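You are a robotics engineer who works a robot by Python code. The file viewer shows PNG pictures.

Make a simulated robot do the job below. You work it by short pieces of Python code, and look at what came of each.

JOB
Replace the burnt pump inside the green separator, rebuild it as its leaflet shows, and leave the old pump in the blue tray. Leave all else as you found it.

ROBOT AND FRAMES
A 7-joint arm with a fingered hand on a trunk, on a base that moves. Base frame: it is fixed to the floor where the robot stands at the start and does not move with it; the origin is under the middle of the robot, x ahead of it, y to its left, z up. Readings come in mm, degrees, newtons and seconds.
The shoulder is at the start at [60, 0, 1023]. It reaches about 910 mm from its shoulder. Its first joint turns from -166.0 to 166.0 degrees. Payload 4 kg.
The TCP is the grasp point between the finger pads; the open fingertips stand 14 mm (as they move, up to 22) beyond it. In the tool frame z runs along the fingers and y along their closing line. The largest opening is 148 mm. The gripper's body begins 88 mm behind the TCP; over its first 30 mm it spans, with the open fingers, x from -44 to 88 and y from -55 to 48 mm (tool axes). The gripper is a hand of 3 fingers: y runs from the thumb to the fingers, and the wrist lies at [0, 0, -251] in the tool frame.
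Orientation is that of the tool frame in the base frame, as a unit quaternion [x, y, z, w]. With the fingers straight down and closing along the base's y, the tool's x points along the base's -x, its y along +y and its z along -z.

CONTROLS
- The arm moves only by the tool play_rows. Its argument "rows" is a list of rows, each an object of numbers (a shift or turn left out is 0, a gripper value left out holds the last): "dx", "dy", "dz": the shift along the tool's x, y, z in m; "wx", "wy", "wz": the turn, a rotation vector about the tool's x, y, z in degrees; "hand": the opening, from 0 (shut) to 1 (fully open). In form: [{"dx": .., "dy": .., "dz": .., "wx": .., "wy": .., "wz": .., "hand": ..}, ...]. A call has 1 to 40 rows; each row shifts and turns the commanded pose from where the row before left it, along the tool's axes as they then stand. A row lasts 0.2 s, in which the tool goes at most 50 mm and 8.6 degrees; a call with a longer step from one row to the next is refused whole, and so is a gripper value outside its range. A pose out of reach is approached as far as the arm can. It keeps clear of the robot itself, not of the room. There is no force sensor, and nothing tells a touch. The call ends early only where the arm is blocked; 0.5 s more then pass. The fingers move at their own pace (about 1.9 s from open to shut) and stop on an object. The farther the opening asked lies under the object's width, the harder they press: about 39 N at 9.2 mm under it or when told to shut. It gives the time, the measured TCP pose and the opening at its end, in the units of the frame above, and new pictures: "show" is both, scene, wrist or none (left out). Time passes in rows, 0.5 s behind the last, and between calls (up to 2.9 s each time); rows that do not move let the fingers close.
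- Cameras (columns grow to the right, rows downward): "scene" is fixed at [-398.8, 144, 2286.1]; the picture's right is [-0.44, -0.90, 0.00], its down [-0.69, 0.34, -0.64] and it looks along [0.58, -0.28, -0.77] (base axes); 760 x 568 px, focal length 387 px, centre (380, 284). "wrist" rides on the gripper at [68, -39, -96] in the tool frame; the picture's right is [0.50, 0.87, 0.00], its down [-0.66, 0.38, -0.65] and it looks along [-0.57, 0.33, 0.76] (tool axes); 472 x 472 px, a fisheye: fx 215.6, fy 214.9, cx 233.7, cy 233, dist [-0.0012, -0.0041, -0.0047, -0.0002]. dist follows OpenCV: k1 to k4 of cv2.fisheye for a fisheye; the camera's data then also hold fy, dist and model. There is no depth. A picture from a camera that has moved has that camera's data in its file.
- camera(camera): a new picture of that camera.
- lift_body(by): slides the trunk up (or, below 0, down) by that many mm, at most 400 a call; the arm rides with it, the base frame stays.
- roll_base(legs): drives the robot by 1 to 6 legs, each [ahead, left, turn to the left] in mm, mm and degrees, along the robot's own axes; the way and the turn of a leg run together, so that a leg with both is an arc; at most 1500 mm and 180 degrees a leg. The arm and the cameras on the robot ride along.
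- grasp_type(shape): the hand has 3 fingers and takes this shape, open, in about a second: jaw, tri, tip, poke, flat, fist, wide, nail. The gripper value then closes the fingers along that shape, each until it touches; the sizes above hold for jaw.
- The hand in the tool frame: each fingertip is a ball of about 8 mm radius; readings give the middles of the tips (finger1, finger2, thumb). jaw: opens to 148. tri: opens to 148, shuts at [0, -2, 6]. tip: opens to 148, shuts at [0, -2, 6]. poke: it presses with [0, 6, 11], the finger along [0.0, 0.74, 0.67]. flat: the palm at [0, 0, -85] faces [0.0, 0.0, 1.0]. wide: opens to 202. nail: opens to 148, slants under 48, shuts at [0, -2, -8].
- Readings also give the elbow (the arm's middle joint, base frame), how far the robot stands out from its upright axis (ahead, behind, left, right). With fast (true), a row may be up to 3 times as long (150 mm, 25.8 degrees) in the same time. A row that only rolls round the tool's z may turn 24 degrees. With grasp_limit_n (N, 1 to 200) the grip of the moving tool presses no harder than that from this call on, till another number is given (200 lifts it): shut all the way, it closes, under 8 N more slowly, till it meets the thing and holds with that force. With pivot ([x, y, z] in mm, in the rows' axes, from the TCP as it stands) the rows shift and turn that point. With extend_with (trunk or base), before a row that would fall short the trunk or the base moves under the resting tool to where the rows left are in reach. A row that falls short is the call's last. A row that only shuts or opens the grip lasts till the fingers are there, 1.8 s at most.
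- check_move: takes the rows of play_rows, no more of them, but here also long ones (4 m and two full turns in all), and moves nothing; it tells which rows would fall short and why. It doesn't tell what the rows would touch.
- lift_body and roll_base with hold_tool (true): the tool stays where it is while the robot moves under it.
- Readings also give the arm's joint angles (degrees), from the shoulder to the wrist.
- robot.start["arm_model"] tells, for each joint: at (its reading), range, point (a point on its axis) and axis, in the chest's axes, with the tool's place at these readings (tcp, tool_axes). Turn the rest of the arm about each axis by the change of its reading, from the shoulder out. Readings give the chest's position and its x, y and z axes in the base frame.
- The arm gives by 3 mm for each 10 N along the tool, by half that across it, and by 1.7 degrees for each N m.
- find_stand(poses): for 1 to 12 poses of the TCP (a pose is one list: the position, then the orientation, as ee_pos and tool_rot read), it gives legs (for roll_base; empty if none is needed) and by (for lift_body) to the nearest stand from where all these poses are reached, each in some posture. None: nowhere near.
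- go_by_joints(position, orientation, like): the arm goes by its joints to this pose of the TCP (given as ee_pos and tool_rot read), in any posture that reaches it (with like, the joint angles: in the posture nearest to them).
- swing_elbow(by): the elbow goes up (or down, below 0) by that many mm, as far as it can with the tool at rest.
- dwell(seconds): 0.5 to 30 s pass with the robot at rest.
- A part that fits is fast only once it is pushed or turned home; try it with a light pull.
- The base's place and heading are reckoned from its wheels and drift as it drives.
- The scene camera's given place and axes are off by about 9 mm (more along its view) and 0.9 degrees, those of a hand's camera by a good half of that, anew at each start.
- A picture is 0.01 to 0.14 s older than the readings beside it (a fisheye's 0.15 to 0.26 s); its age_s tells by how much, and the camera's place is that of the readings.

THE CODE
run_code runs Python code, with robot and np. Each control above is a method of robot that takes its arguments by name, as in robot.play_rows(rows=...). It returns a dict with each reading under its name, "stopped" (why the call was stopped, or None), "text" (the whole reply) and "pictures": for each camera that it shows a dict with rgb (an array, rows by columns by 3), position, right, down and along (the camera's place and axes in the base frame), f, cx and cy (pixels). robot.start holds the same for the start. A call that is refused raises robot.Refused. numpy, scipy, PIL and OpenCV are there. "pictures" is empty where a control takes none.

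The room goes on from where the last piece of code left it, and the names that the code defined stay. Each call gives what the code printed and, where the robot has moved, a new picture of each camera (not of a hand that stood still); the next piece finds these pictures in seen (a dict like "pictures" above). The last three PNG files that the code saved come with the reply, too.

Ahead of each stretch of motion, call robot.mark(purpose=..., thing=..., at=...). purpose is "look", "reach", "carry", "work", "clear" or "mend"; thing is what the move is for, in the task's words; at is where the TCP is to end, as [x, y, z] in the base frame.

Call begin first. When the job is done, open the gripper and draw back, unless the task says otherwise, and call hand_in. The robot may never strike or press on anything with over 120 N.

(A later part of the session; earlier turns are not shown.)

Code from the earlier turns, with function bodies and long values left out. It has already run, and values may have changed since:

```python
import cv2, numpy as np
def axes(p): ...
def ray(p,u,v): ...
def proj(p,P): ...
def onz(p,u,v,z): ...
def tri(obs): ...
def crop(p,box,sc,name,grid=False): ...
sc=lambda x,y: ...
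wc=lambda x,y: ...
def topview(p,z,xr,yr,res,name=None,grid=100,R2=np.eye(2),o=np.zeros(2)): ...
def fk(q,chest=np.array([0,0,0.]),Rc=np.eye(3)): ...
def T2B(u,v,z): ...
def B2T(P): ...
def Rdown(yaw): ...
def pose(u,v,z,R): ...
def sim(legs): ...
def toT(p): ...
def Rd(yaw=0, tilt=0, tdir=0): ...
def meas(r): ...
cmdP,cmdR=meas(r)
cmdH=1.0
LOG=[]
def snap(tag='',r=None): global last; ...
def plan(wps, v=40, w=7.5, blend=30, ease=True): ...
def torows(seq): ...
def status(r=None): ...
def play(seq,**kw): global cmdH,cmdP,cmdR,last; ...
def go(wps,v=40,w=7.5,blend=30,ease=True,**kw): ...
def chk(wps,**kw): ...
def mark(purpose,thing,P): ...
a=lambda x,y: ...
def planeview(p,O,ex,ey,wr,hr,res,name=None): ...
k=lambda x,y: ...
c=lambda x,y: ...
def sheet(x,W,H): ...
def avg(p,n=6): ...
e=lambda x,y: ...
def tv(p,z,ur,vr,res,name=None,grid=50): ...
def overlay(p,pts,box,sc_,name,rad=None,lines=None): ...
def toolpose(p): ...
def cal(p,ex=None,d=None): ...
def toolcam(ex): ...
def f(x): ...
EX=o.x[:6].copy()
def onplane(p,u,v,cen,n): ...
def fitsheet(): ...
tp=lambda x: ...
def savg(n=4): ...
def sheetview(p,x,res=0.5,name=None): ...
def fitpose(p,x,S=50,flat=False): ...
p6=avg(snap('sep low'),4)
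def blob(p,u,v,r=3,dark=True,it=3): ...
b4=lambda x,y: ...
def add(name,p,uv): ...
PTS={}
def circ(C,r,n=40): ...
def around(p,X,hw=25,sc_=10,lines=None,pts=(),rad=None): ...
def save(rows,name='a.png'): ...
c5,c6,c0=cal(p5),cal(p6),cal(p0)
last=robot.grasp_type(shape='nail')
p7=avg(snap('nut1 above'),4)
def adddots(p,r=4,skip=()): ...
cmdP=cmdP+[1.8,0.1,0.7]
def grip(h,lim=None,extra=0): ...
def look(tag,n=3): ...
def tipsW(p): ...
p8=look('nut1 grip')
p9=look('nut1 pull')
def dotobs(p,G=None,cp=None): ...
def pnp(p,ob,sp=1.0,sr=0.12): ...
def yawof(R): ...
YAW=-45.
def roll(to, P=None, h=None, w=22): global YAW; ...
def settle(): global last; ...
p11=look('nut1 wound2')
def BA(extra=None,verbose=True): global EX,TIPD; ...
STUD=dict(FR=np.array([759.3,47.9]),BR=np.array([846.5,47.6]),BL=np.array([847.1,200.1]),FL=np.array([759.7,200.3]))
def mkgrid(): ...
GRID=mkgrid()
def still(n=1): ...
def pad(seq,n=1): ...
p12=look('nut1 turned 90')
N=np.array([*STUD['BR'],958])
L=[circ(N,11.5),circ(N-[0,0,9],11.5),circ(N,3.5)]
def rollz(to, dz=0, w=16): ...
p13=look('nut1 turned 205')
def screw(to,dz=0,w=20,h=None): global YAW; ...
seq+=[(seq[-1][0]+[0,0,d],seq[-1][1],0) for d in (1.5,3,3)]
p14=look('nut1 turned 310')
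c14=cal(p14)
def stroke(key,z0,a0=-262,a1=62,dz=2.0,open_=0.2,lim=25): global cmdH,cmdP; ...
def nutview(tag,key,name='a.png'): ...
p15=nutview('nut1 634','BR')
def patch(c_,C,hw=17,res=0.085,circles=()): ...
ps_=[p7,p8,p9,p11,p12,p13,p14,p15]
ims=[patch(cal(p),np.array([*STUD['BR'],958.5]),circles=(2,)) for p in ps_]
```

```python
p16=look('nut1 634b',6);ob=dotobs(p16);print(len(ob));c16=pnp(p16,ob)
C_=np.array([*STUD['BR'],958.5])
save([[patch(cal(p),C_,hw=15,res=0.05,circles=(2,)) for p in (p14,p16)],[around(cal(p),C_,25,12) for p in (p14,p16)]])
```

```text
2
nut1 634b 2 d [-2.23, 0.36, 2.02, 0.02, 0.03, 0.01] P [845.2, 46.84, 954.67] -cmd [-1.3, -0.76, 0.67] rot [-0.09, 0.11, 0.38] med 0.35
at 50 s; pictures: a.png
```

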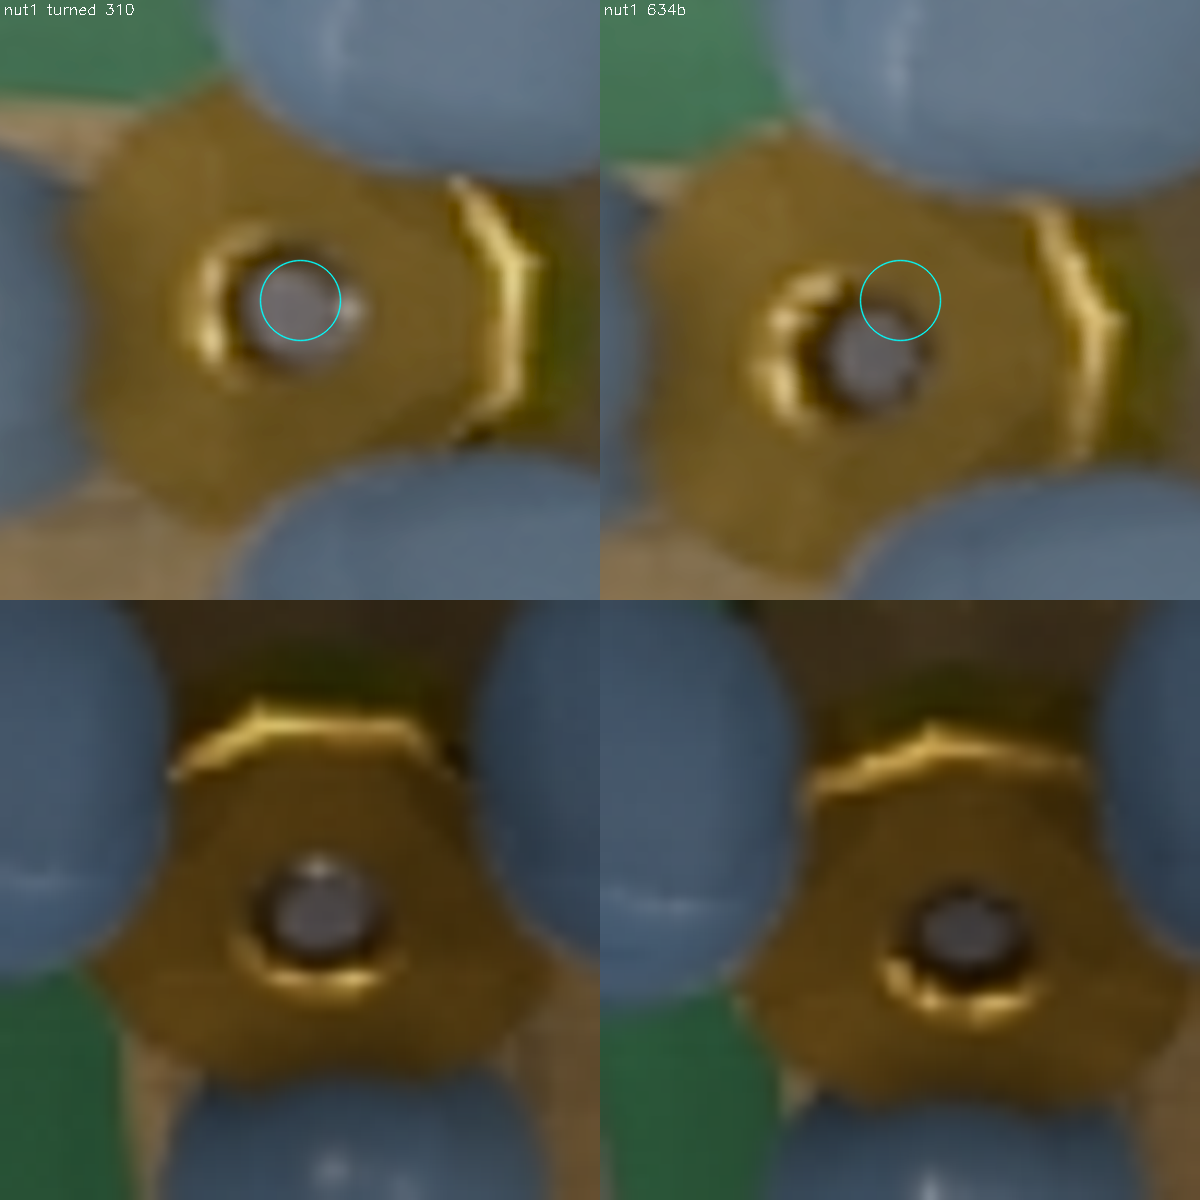

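```python
p16['d']=None;c16=cal(p16)
save([around(cal(p),PTS['d24'],50,7,pts=list(GRID.values())) for p in (p14,p16)])
print(p16['age_s'])
save([tv(cal(p),849,(700,1150),(-350,100),0.6) for p in (p14,p16)],'b.png')
```

```text
0.244
at 50 s; pictures: a.png, b.png
```

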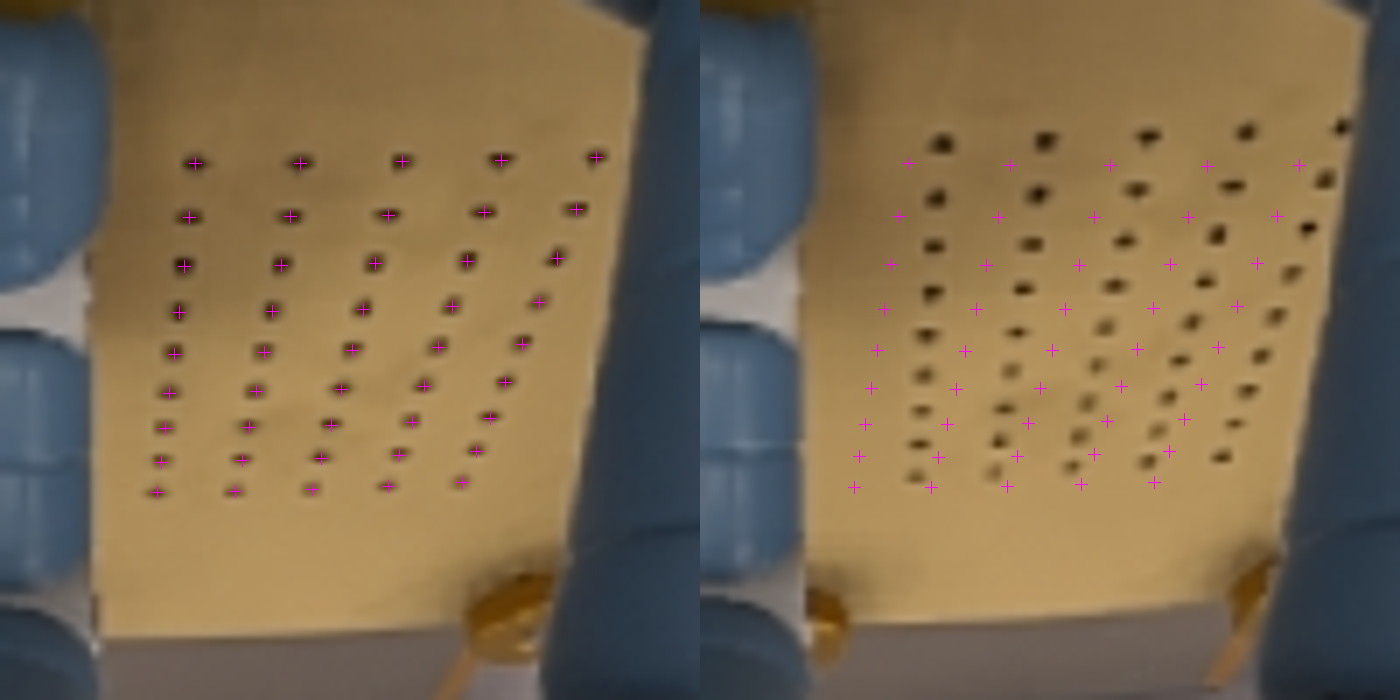

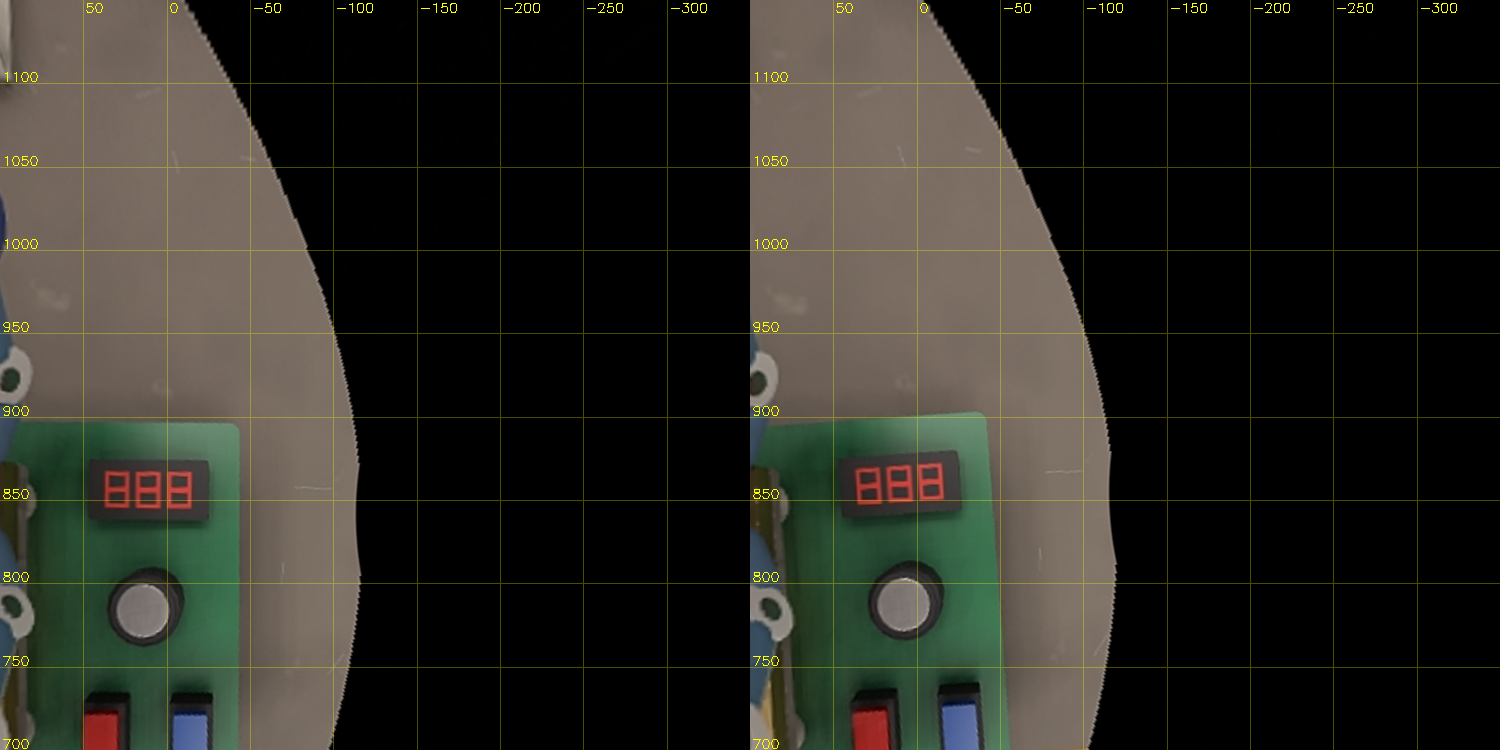

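```python
def look(tag,n=3,wait=True):
    if wait: settle()
    return avg(snap(tag),n)
def nutview(tag,key,name='a.png',ref=None):
    p=look(tag);ob=dotobs(p);c_=pnp(p,ob) if len(ob)>8 else cal(p)
    C_=np.array([*STUD[key],958.5]);ims=[around(cal(q),C_,25,12,lines=[circ(C_,2)]) for q in ([ref] if ref else [])+[p]]
    save(ims,name);return p
stroke('BR',951,dz=3.5)
p17=nutview('nut1 958','BR',ref=p14)
```

```text
t 58.3 P [846.2  48.3 951.8] err [-0.3  0.7 -2.7] rot err [-0.09, 0.21, 0.53] w 18.9 q [10.9, 4.5, 1.9, 119.8, -0.4, 55.9, -161.3] chestz 1022.8 stopped None
[[14.8, 9.2, -9.5], [-15.0, 8.1, -9.3], [-0.9, -16.8, -8.8]]
nut1 958 26 d [0.46, 0.71, 0.8, 0.01, 0.04, 0.09] P [846.9, 47.87, 953.0] -cmd [0.4, 0.27, -1.5] rot [-0.03, 0.25, 0.48] med 0.43
at 59 s; pictures: scene, wrist, a.png
```

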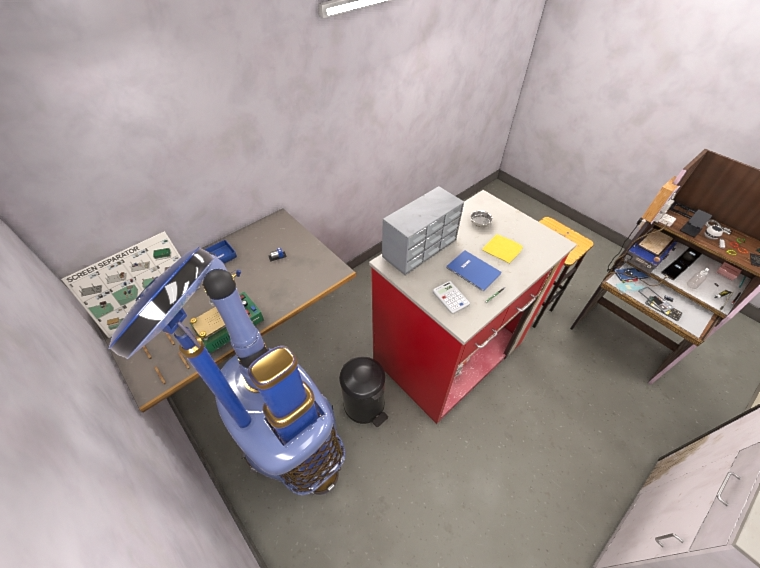

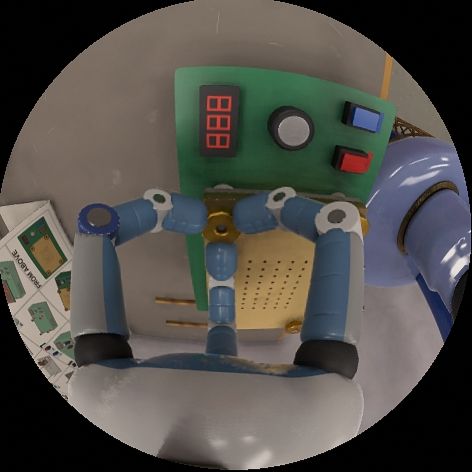

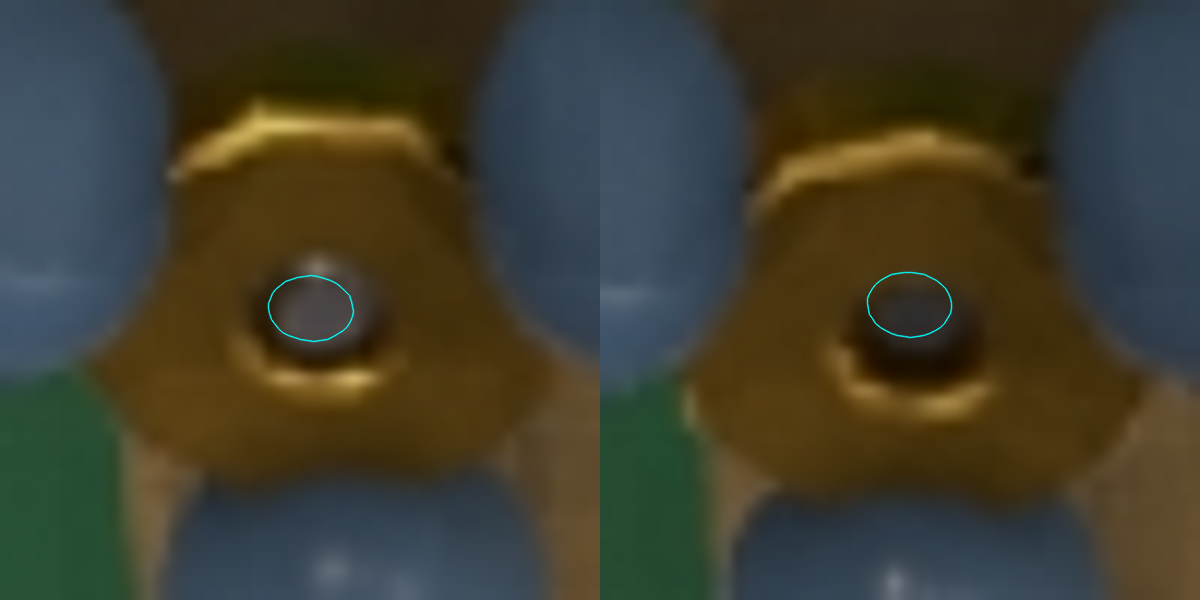

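```python
stroke('BR',952,dz=4)
p18=nutview('nut1 1282','BR',ref=p17)
```

```text
t 67.2 P [847.3  46.1 951.7] err [ 0.8 -1.5 -4.3] rot err [0.15, -0.06, 0.37] w 17.7 q [10.8, 4.3, 1.6, 120.1, -0.1, 55.4, -161.7] chestz 1022.8 stopped None
[[13.9, 8.1, -8.8], [-16.4, 8.4, -9.2], [0.2, -16.0, -8.7]]
nut1 1282 27 d [-0.25, 0.71, 0.53, 0.04, 0.03, 0.04] P [847.0, 46.47, 952.63] -cmd [0.5, -1.13, -3.37] rot [0.11, -0.08, 0.47] med 0.4
at 68 s; pictures: scene, wrist, a.png
```

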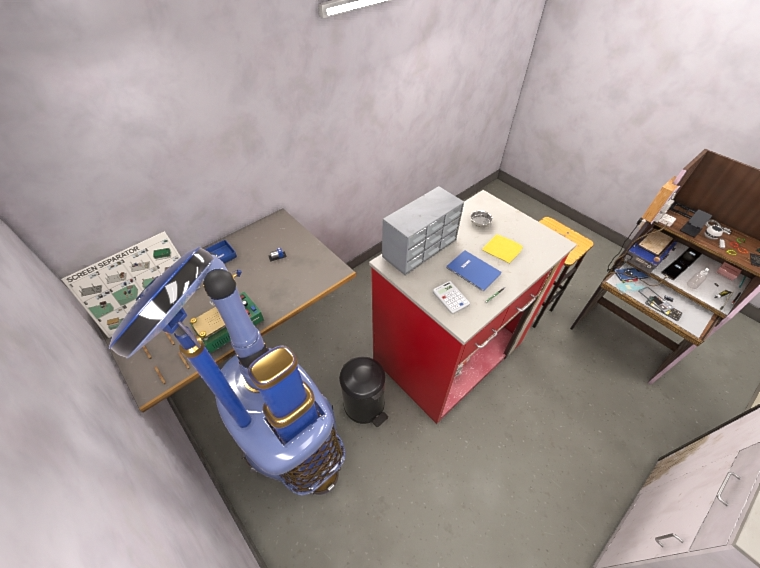

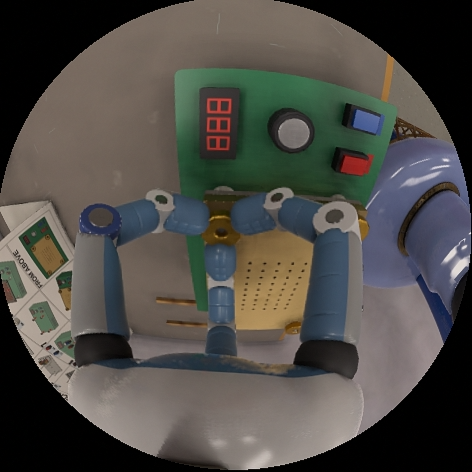

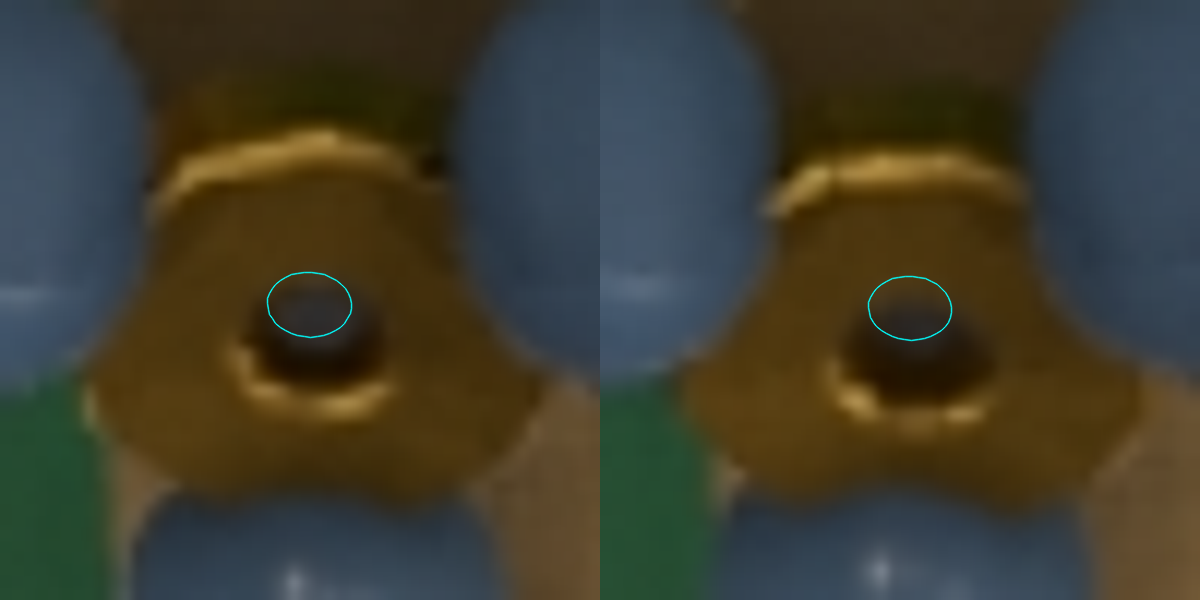

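```python
def zerr():
    p=look('z',1);cp=cal(p);return cp['P'][2]-cmdP[2],p
NST=4;prev=p18;ims=[]
for i in range(4):
    stroke('BR',951.5+0.5*i,dz=4);NST+=1
    ez,p=zerr();print('stroke',NST,'z err',ez)
    C_=np.array([*STUD['BR'],958.5]);ims.append(around(cal(p),C_,25,8,lines=[circ(C_,2)]))
    if ez>-1.8: break
save(ims)
```

```text
t 76.0 P [846.5  46.6 957.2] err [-0.  -1.   1.7] rot err [0.0, 0.0, 0.53] w 19.3 q [10.6, 4.2, 1.6, 119.4, 0.0, 56.5, -161.7] chestz 1022.8 stopped None
[[14.1, 8.0, -10.3], [-14.8, 8.4, -9.7], [0.4, -16.5, -10.3]]
stroke 5 z err 1.4114640390957902
at 77 s; pictures: scene, wrist, a.png
```

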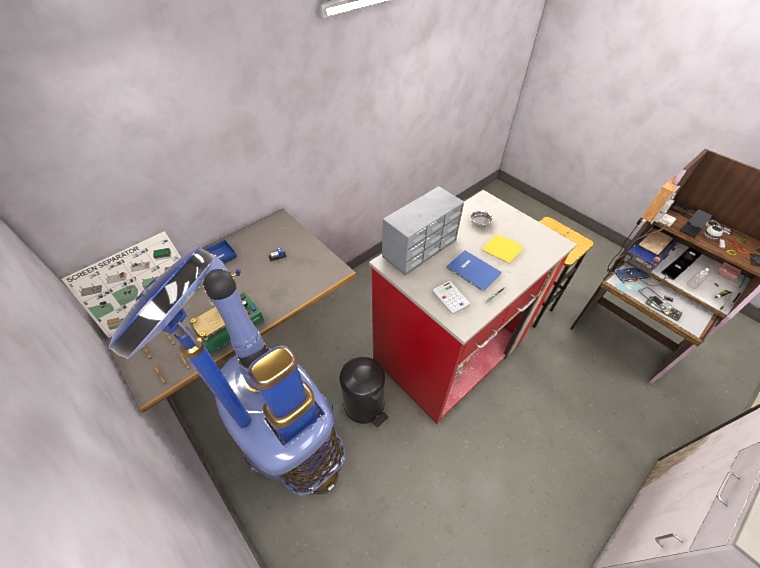

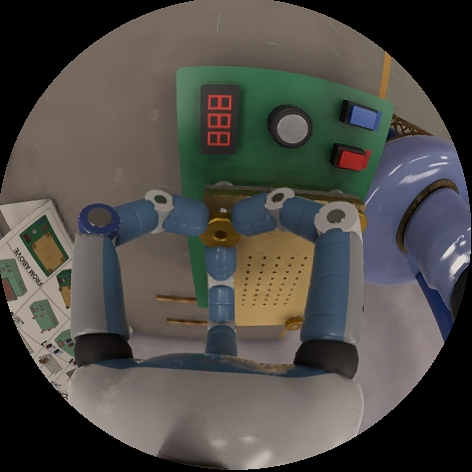

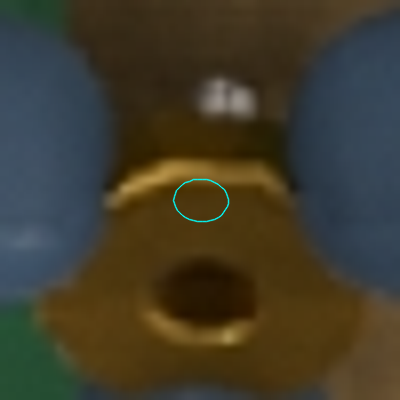

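```python
TZ=849.
PARK={'BR':(995,50),'FR':(995,105),'BL':(995,160),'FL':(995,215)}
pz=LOG[-1]
def inhand(u,v,xy=(0,0)):
    o,d=ray(toolcam(EX),u,v);t=((np.array(xy)-o[:2])@d[:2])/(d[:2]@d[:2]);return o+d*t
mark('carry','thumb nut',[*PARK['BR'],865])
go([(cmdP+[0,0,25],),([930,49,975],Rd(45)),([*PARK['BR'],930],Rd(30)),([*PARK['BR'],865],)],v=35,blend=25);YAW=30
p19=look('nut1 over table');c19=cal(p19);print(last['fingertips'])
overlay(c19,[],(170,180,270,280),10,'a.png');
save([tv(cal(p),TZ,(900,1100),(-60,140),0.3,grid=20) for p in (c19,c6)],'b.png')
```

```text
t 78.7 P [993.2  50.2 867. ] err [-1.8  0.2  2. ] rot err [0.11, 0.01, 0.2] w 19.4 q [3.1, 33.6, -4.1, 93.6, 3.1, 53.0, -128.8] chestz 1022.7 stopped None
[[14.1, 8.0, -10.3], [-14.8, 8.4, -9.7], [0.4, -16.5, -10.3]]
at 79 s; pictures: scene, wrist, a.png, b.png
```

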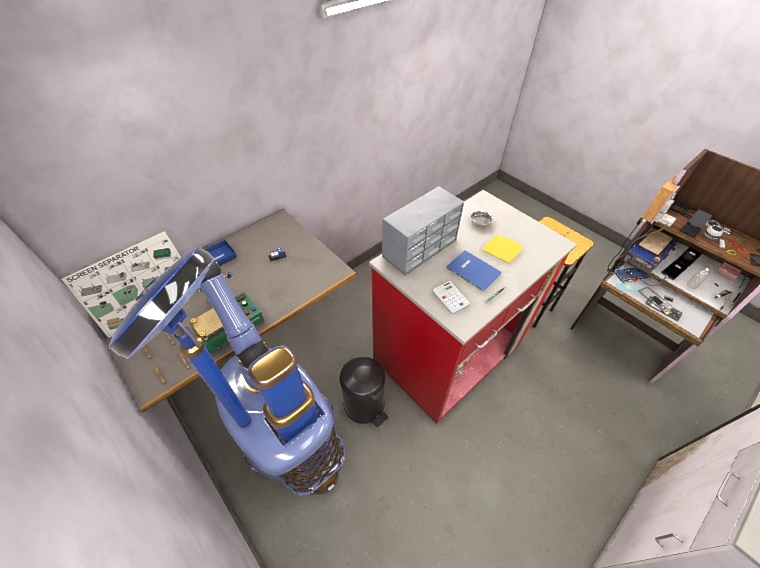

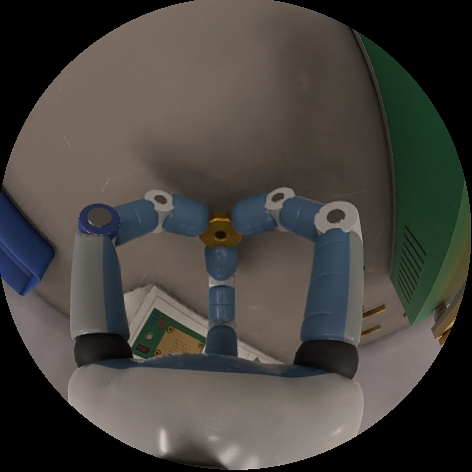

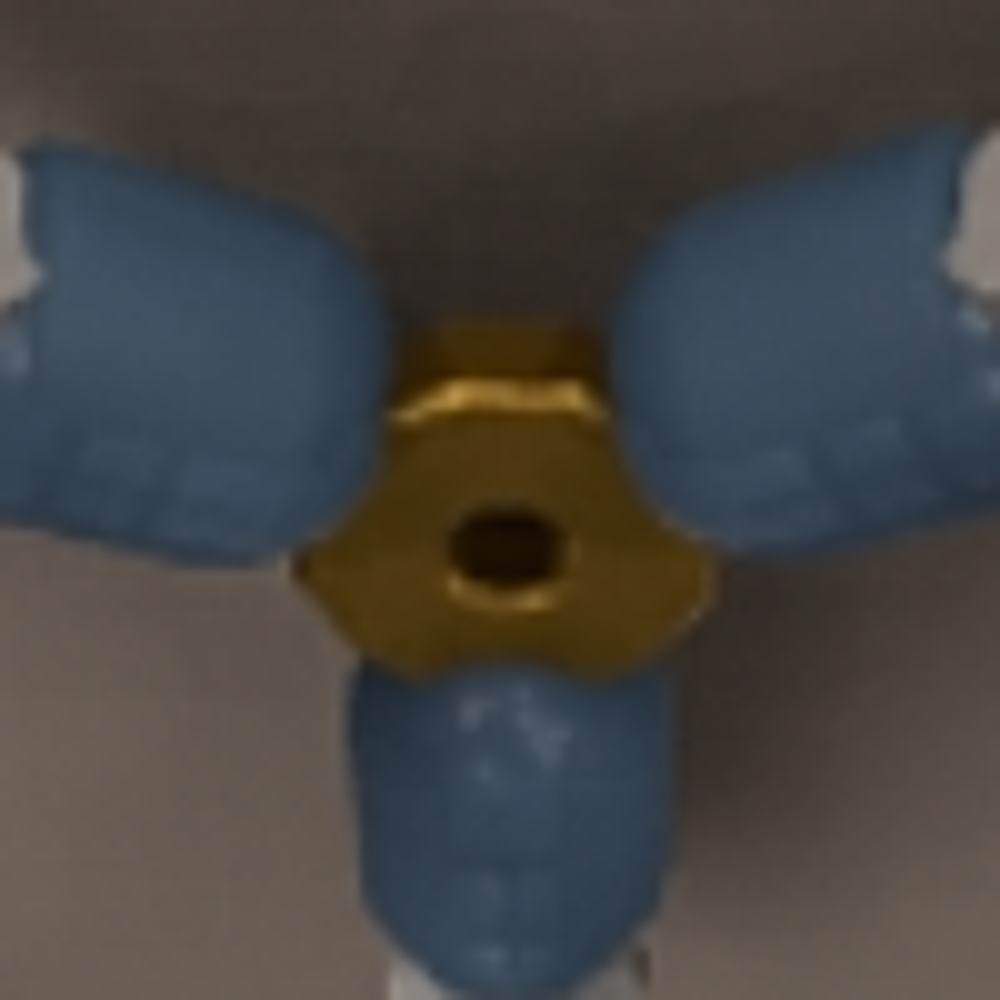

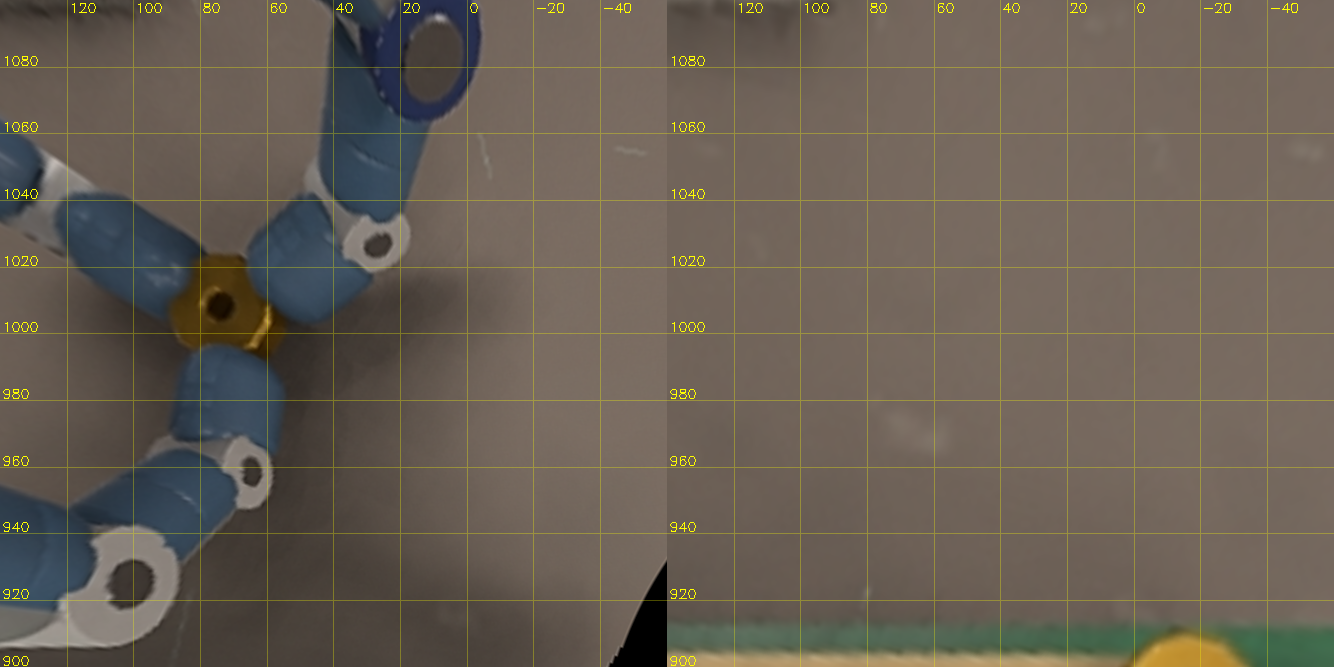

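```python
print('nut top in tool',inhand(220.3,234.6),'P',c19['P'],c19['P']-cmdP)
mark('carry','thumb nut',[*PARK['BR'],847])
go([([*PARK['BR'],847.0],)],v=7)
mark('clear','thumb nut',[*PARK['BR'],875])
play([(cmdP,cmdR,0.22)]);go([([*PARK['BR'],875],)],v=15)
p20=look('nut1 parked');c20=cal(p20);print(c20['P']-cmdP)
save([tv(c20,TZ+9,(965,1025),(20,80),0.1,grid=10),around(c20,np.array([*PARK['BR'],858]),30,10)])
```

```text
nut top in tool [  0.3   0.7 -12.7] P [993.3  50.9 867.2] [-1.7  0.9  2.2]
t 80.4 P [995.3  51.  847.5] err [0.3 1.  0.5] rot err [0.13, -0.1, 0.2] w 19.5 q [3.3, 35.2, -3.8, 94.4, 3.1, 50.5, -128.8] chestz 1022.8 stopped None
t 81.9 P [994.6  51.1 848.8] err [-0.4  1.1  1.8] rot err [0.14, -0.21, 0.31] w 34.7 q [3.3, 35.2, -3.8, 94.4, 3.1, 50.5, -128.7] chestz 1022.7 stopped None
t 82.9 P [995.2  52.5 876.9] err [0.2 2.5 1.9] rot err [0.13, -0.1, 0.31] w 30.8 q [1.9, 32.9, -5.6, 93.0, 3.9, 54.3, -129.3] chestz 1022.9 stopped None
[1.2 2.5 1.1]
at 83 s; pictures: scene, wrist, a.png
```

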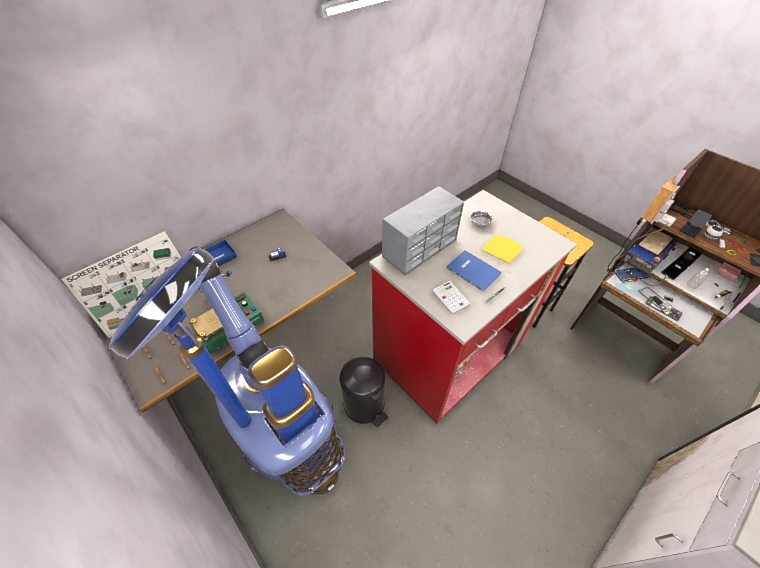

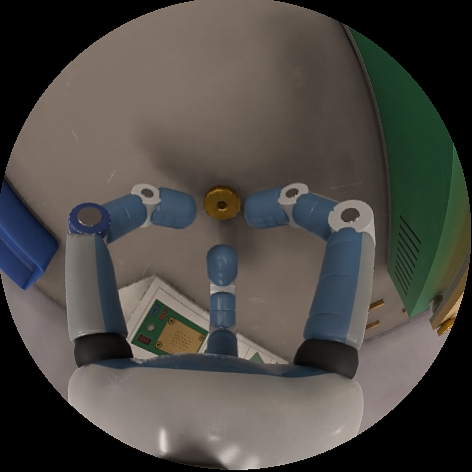

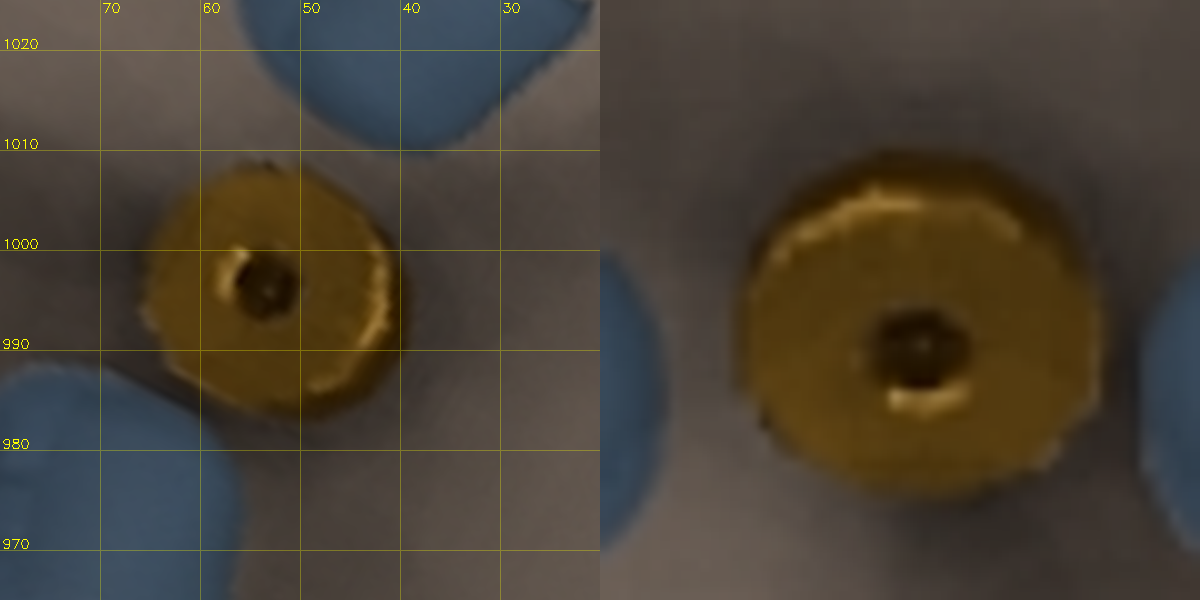

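```python
NUTP={'BR':np.array([996.3,53.5])}
def yawrange(key,lim=162):
    az=np.degrees(np.arctan2(STUD[key][1]-105,STUD[key][0]-501));return -90+az-lim,-90+az+lim
def rebase(p,z=True):
    global cmdP
    d=cal(p)['P']-cmdP
    if not z: d[2]=0
    cmdP=cmdP+d;return d
def travel(wps,yaw,v=40,w=20,blend=30,f0=0.0,f1=1.0,h=None):
    # vertical tool: path through wps while the roll runs from YAW to yaw
    global YAW
    L=sum(np.linalg.norm(np.array(b,float)-np.array(a,float)) for a,b in zip([cmdP]+wps[:-1],wps))
    v=min(v,L/max(abs(yaw-YAW)/w/(f1-f0),1e-6))
    seq=plan([(w_,) for w_ in wps],v=v,blend=blend);n=len(seq)
    wt=np.ones(n);
    if n>2: wt[0]=wt[-1]=.5
    s_=np.clip((np.cumsum(wt)/wt.sum()-f0)/(f1-f0),0,1);h=cmdH if h is None else h
    out=[(P,Rd(YAW+(yaw-YAW)*x),cmdH+(h-cmdH)*x) for (P,_,_),x in zip(seq,s_)];YAW=yaw;return out
rebase(p20)
a0,a1=yawrange('FR')
seq=travel([[990,50,995],[*STUD['FR'],995],[*STUD['FR'],968]],a0,w=22,blend=40)
print(len(seq))
mark('reach','thumb nut',[*STUD['FR'],968])
try: play(seq)
except robot.Refused as e_: print('refused',e_);YAW=30
```

```text
15
refused row 1 steps farther than a row can; nothing moved
at 83 s; pictures: scene, wrist
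```

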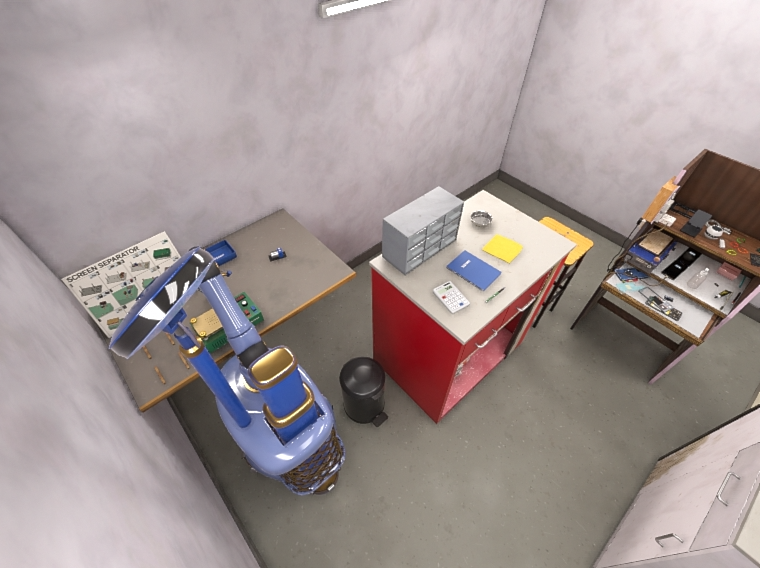

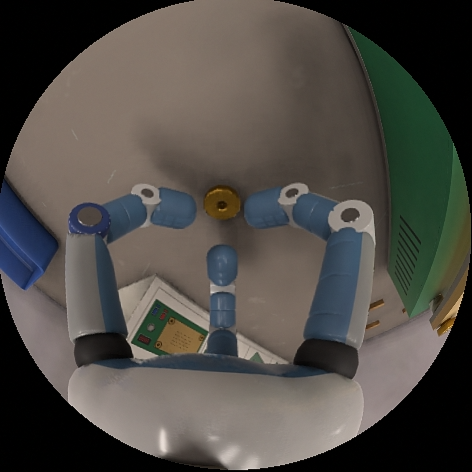

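```python
seq=travel([[990,50,995],[*STUD['FR'],995],[*STUD['FR'],968]],a0,w=21,blend=40)
mark('reach','thumb nut',[*STUD['FR'],968])
play(seq,fast=True)
p=look('FR above');ob=dotobs(p);c_=pnp(p,ob)
C_=np.array([*STUD['FR'],958.5]);save([patch(c_,C_,circles=(2,11.5)),patch(c_,np.array([*STUD['BR'],958.5]),circles=(2,3))])
```

```text
t 87.1 P [757.2  44.1 968. ] err [-2.1 -3.8 -0. ] rot err [0.21, -0.43, 0.21] w 30.9 q [-22.2, -13.7, -30.8, 133.7, -8.0, 58.1, 170.4] chestz 1021.7 stopped None
FR above 9 d [1.02, -0.08, -0.22, -0.01, 0.0, -0.01] P [760.02, 43.95, 968.04] -cmd [0.72, -3.95, 0.04] rot [0.15, -0.29, 0.22] med 0.21
at 88 s; pictures: scene, wrist, a.png
```

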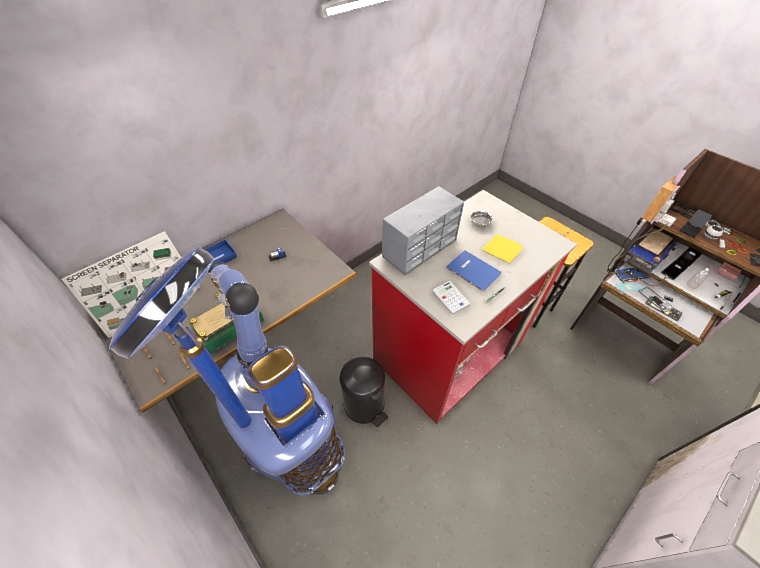

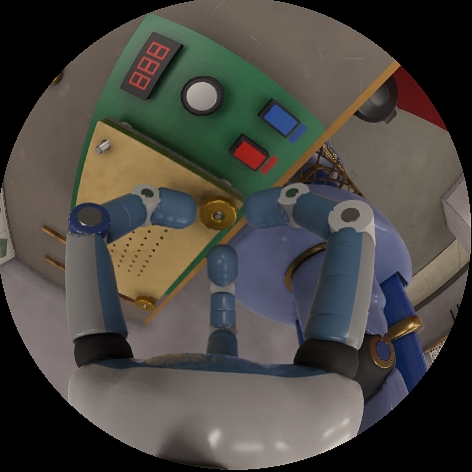

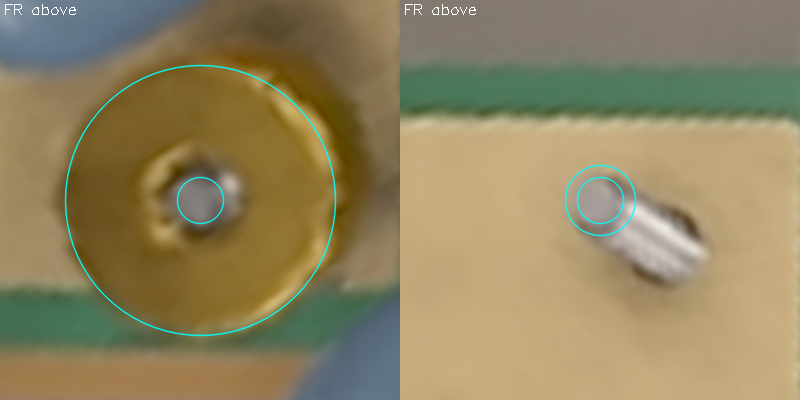

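```python
def nutheight(p,key):
    # height of the nut's top from its dark hole, searched along the stud's axis
    c_=cal(p);g=cv2.cvtColor(p['rgb'],cv2.COLOR_RGB2GRAY).astype(np.float32);best=[]
    t=np.linspace(0,2*np.pi,24,endpoint=False)
    def ring(C,r): 
        uv=proj(c_,C+np.c_[r*np.cos(t),r*np.sin(t),0*t]).astype(np.float32);return cv2.remap(g,uv[None,:,0],uv[None,:,1],cv2.INTER_LINEAR)[0]
    for z in np.arange(956,975,0.25):
        C=np.array([*STUD[key],z]);best.append((np.mean(np.log(ring(C,5.2)))-np.mean(np.log(ring(C,2.7))),z))
    return max(best)
def stroke(key,z0,a0,a1,dz,open_=0.2,lim=25,wind=True):
    global cmdP
    P=np.array([*STUD[key],z0]);mark('work','thumb nut',P+[0,0,dz]);keep=cmdP.copy()
    if wind:
        seq=[(cmdP*0.5+P*0.5,cmdR,open_),(P,cmdR,open_)];cmdP=P.copy();seq+=screw(a0,0,23,open_);seq+=[(P,seq[-1][1],0)]
    else:
        seq=plan([(P,)],v=8);cmdP=P.copy();seq+=[(P,seq[-1][1],0)]
    seq+=screw(a1,dz,23,0);cmdP=keep
    play(seq,grasp_limit_n=lim)
def unscrew(key,a0,a1):
    ims=[]
    for i in range(7):
        stroke(key,950.3+0.35*i,a0,a1,1.2 if i<3 else 3.5,wind=i>0)
        p=look('z',2);t=np.array(last['fingertips']);sc_,z=nutheight(p,key)
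        print(' stroke',i+1,'nut top',z,round(float(sc_),2),'z err',round(cal(p)['P'][2]-cmdP[2],1),'tips r',np.hypot(t[:,0],t[:,1]))
        C_=np.array([*STUD[key],958.5]);ims.append(around(cal(p),C_,25,5,lines=[circ(C_,2)]))
        if i>=3 and cal(p)['P'][2]-cmdP[2]>-1.0 and z>964.5: break
        if i>=4: break
    save(ims)
print(rebase(p))
a0,a1=yawrange('FR');unscrew('FR',a0+4,a1)
```

```text
[ 0.7 -3.9  0. ]
t 93.1 P [759.4  49.8 949.8] err [ 0.1  1.9 -1.7] rot err [0.02, 0.26, 0.55] w 19.1 q [-91.6, -64.2, -62.4, 135.3, -52.7, 89.1, -97.1] chestz 1021.2 stopped None
 stroke 1 nut top 969.5 0.19 z err -1.5 tips r [17.8 14.1 17. ]
t 102.2 P [758.   49.2 950.3] err [-1.3  1.3 -1.6] rot err [0.3, -0.13, 0.71] w 18.2 q [-91.1, -64.1, -62.1, 135.5, -52.6, 88.9, -97.5] chestz 1021.7 stopped None
 stroke 2 nut top 969.25 0.19 z err -1.5 tips r [17.1 15.1 16.7]
t 111.1 P [757.9  49.2 950.7] err [-1.4  1.3 -1.5] rot err [0.36, 0.02, 0.55] w 18.6 q [-90.8, -63.8, -62.5, 135.6, -52.5, 88.2, -97.8] chestz 1024.2 stopped None
 stroke 3 nut top 969.75 0.19 z err -1.0 tips r [17.6 15.1 16.7]
t 120.3 P [759.3  50.6 952.4] err [ 0.   2.7 -2.5] rot err [0.26, -0.02, 0.55] w 18.7 q [-90.6, -63.1, -62.4, 135.4, -52.1, 88.0, -98.2] chestz 1023.0 stopped None
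 stroke 4 nut top 961.0 0.36 z err -2.2 tips r [17.5 14.4 15.7]
t 128.8 P [759.2  49.5 955.2] err [-0.1  1.6  0. ] rot err [0.21, 0.09, 0.38] w 18.8 q [-90.6, -63.1, -61.9, 135.1, -51.8, 88.4, -98.1] chestz 1022.9 stopped None
 stroke 5 nut top 965.0 0.37 z err -0.7 tips r [18.9 14.2 15.4]
at 129 s; pictures: scene, wrist, a.png
```

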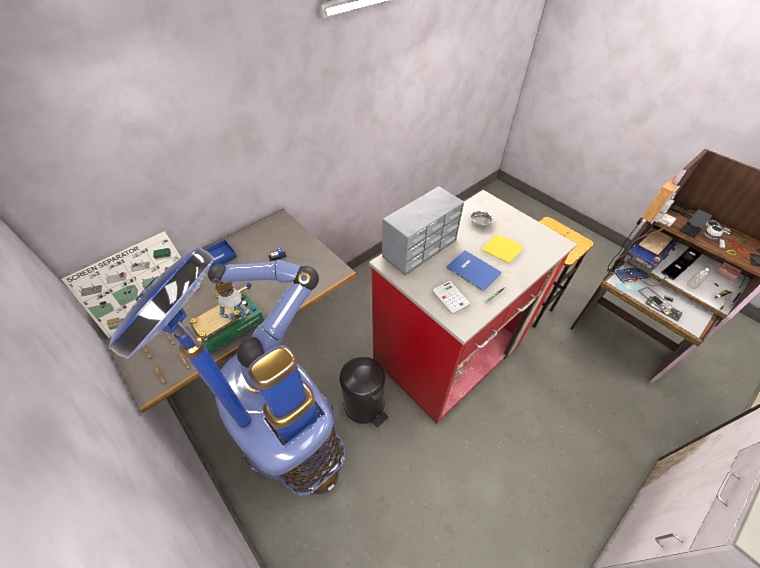

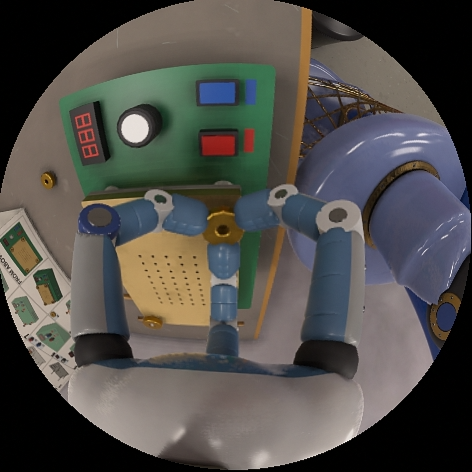

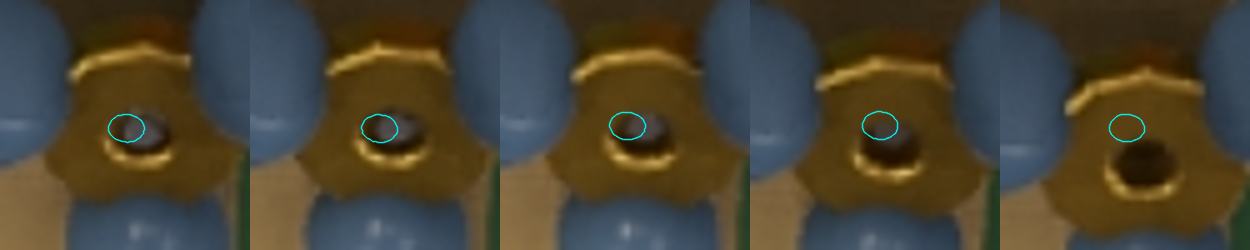

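```python
mark('carry','thumb nut',cmdP+[0,0,15])
go([(cmdP+[0,0,4],)],v=2)
P_,_=meas(last)
if P_[2]-cmdP[2]>-2.5: go([(cmdP+[0,0,14],)],v=7)
p=look('FR lifted');c_=cal(p);print(last['elbow'],last['fingertips'])
overlay(c_,[np.array([*STUD['FR'],958.5])],(170,160,280,270),8,'a.png');
```

```text
t 130.3 P [758.   50.2 958.8] err [-1.3  2.3 -0.4] rot err [0.32, 0.13, 0.06] w 18.5 q [-90.5, -62.8, -61.4, 134.7, -51.2, 88.8, -97.9] chestz 1022.9 stopped None
t 131.4 P [758.2  48.8 973.3] err [-1.1  0.9  0.1] rot err [0.32, 0.13, -0.03] w 18.7 q [-90.2, -62.0, -59.6, 133.1, -49.4, 90.2, -98.5] chestz 1022.9 stopped None
[563.7, -35.7, 1197.9] [[15.1, 10.2, -7.8], [-13.1, 9.5, -8.5], [0.3, -15.4, -10.7]]
at 132 s; pictures: scene, wrist, a.png
```

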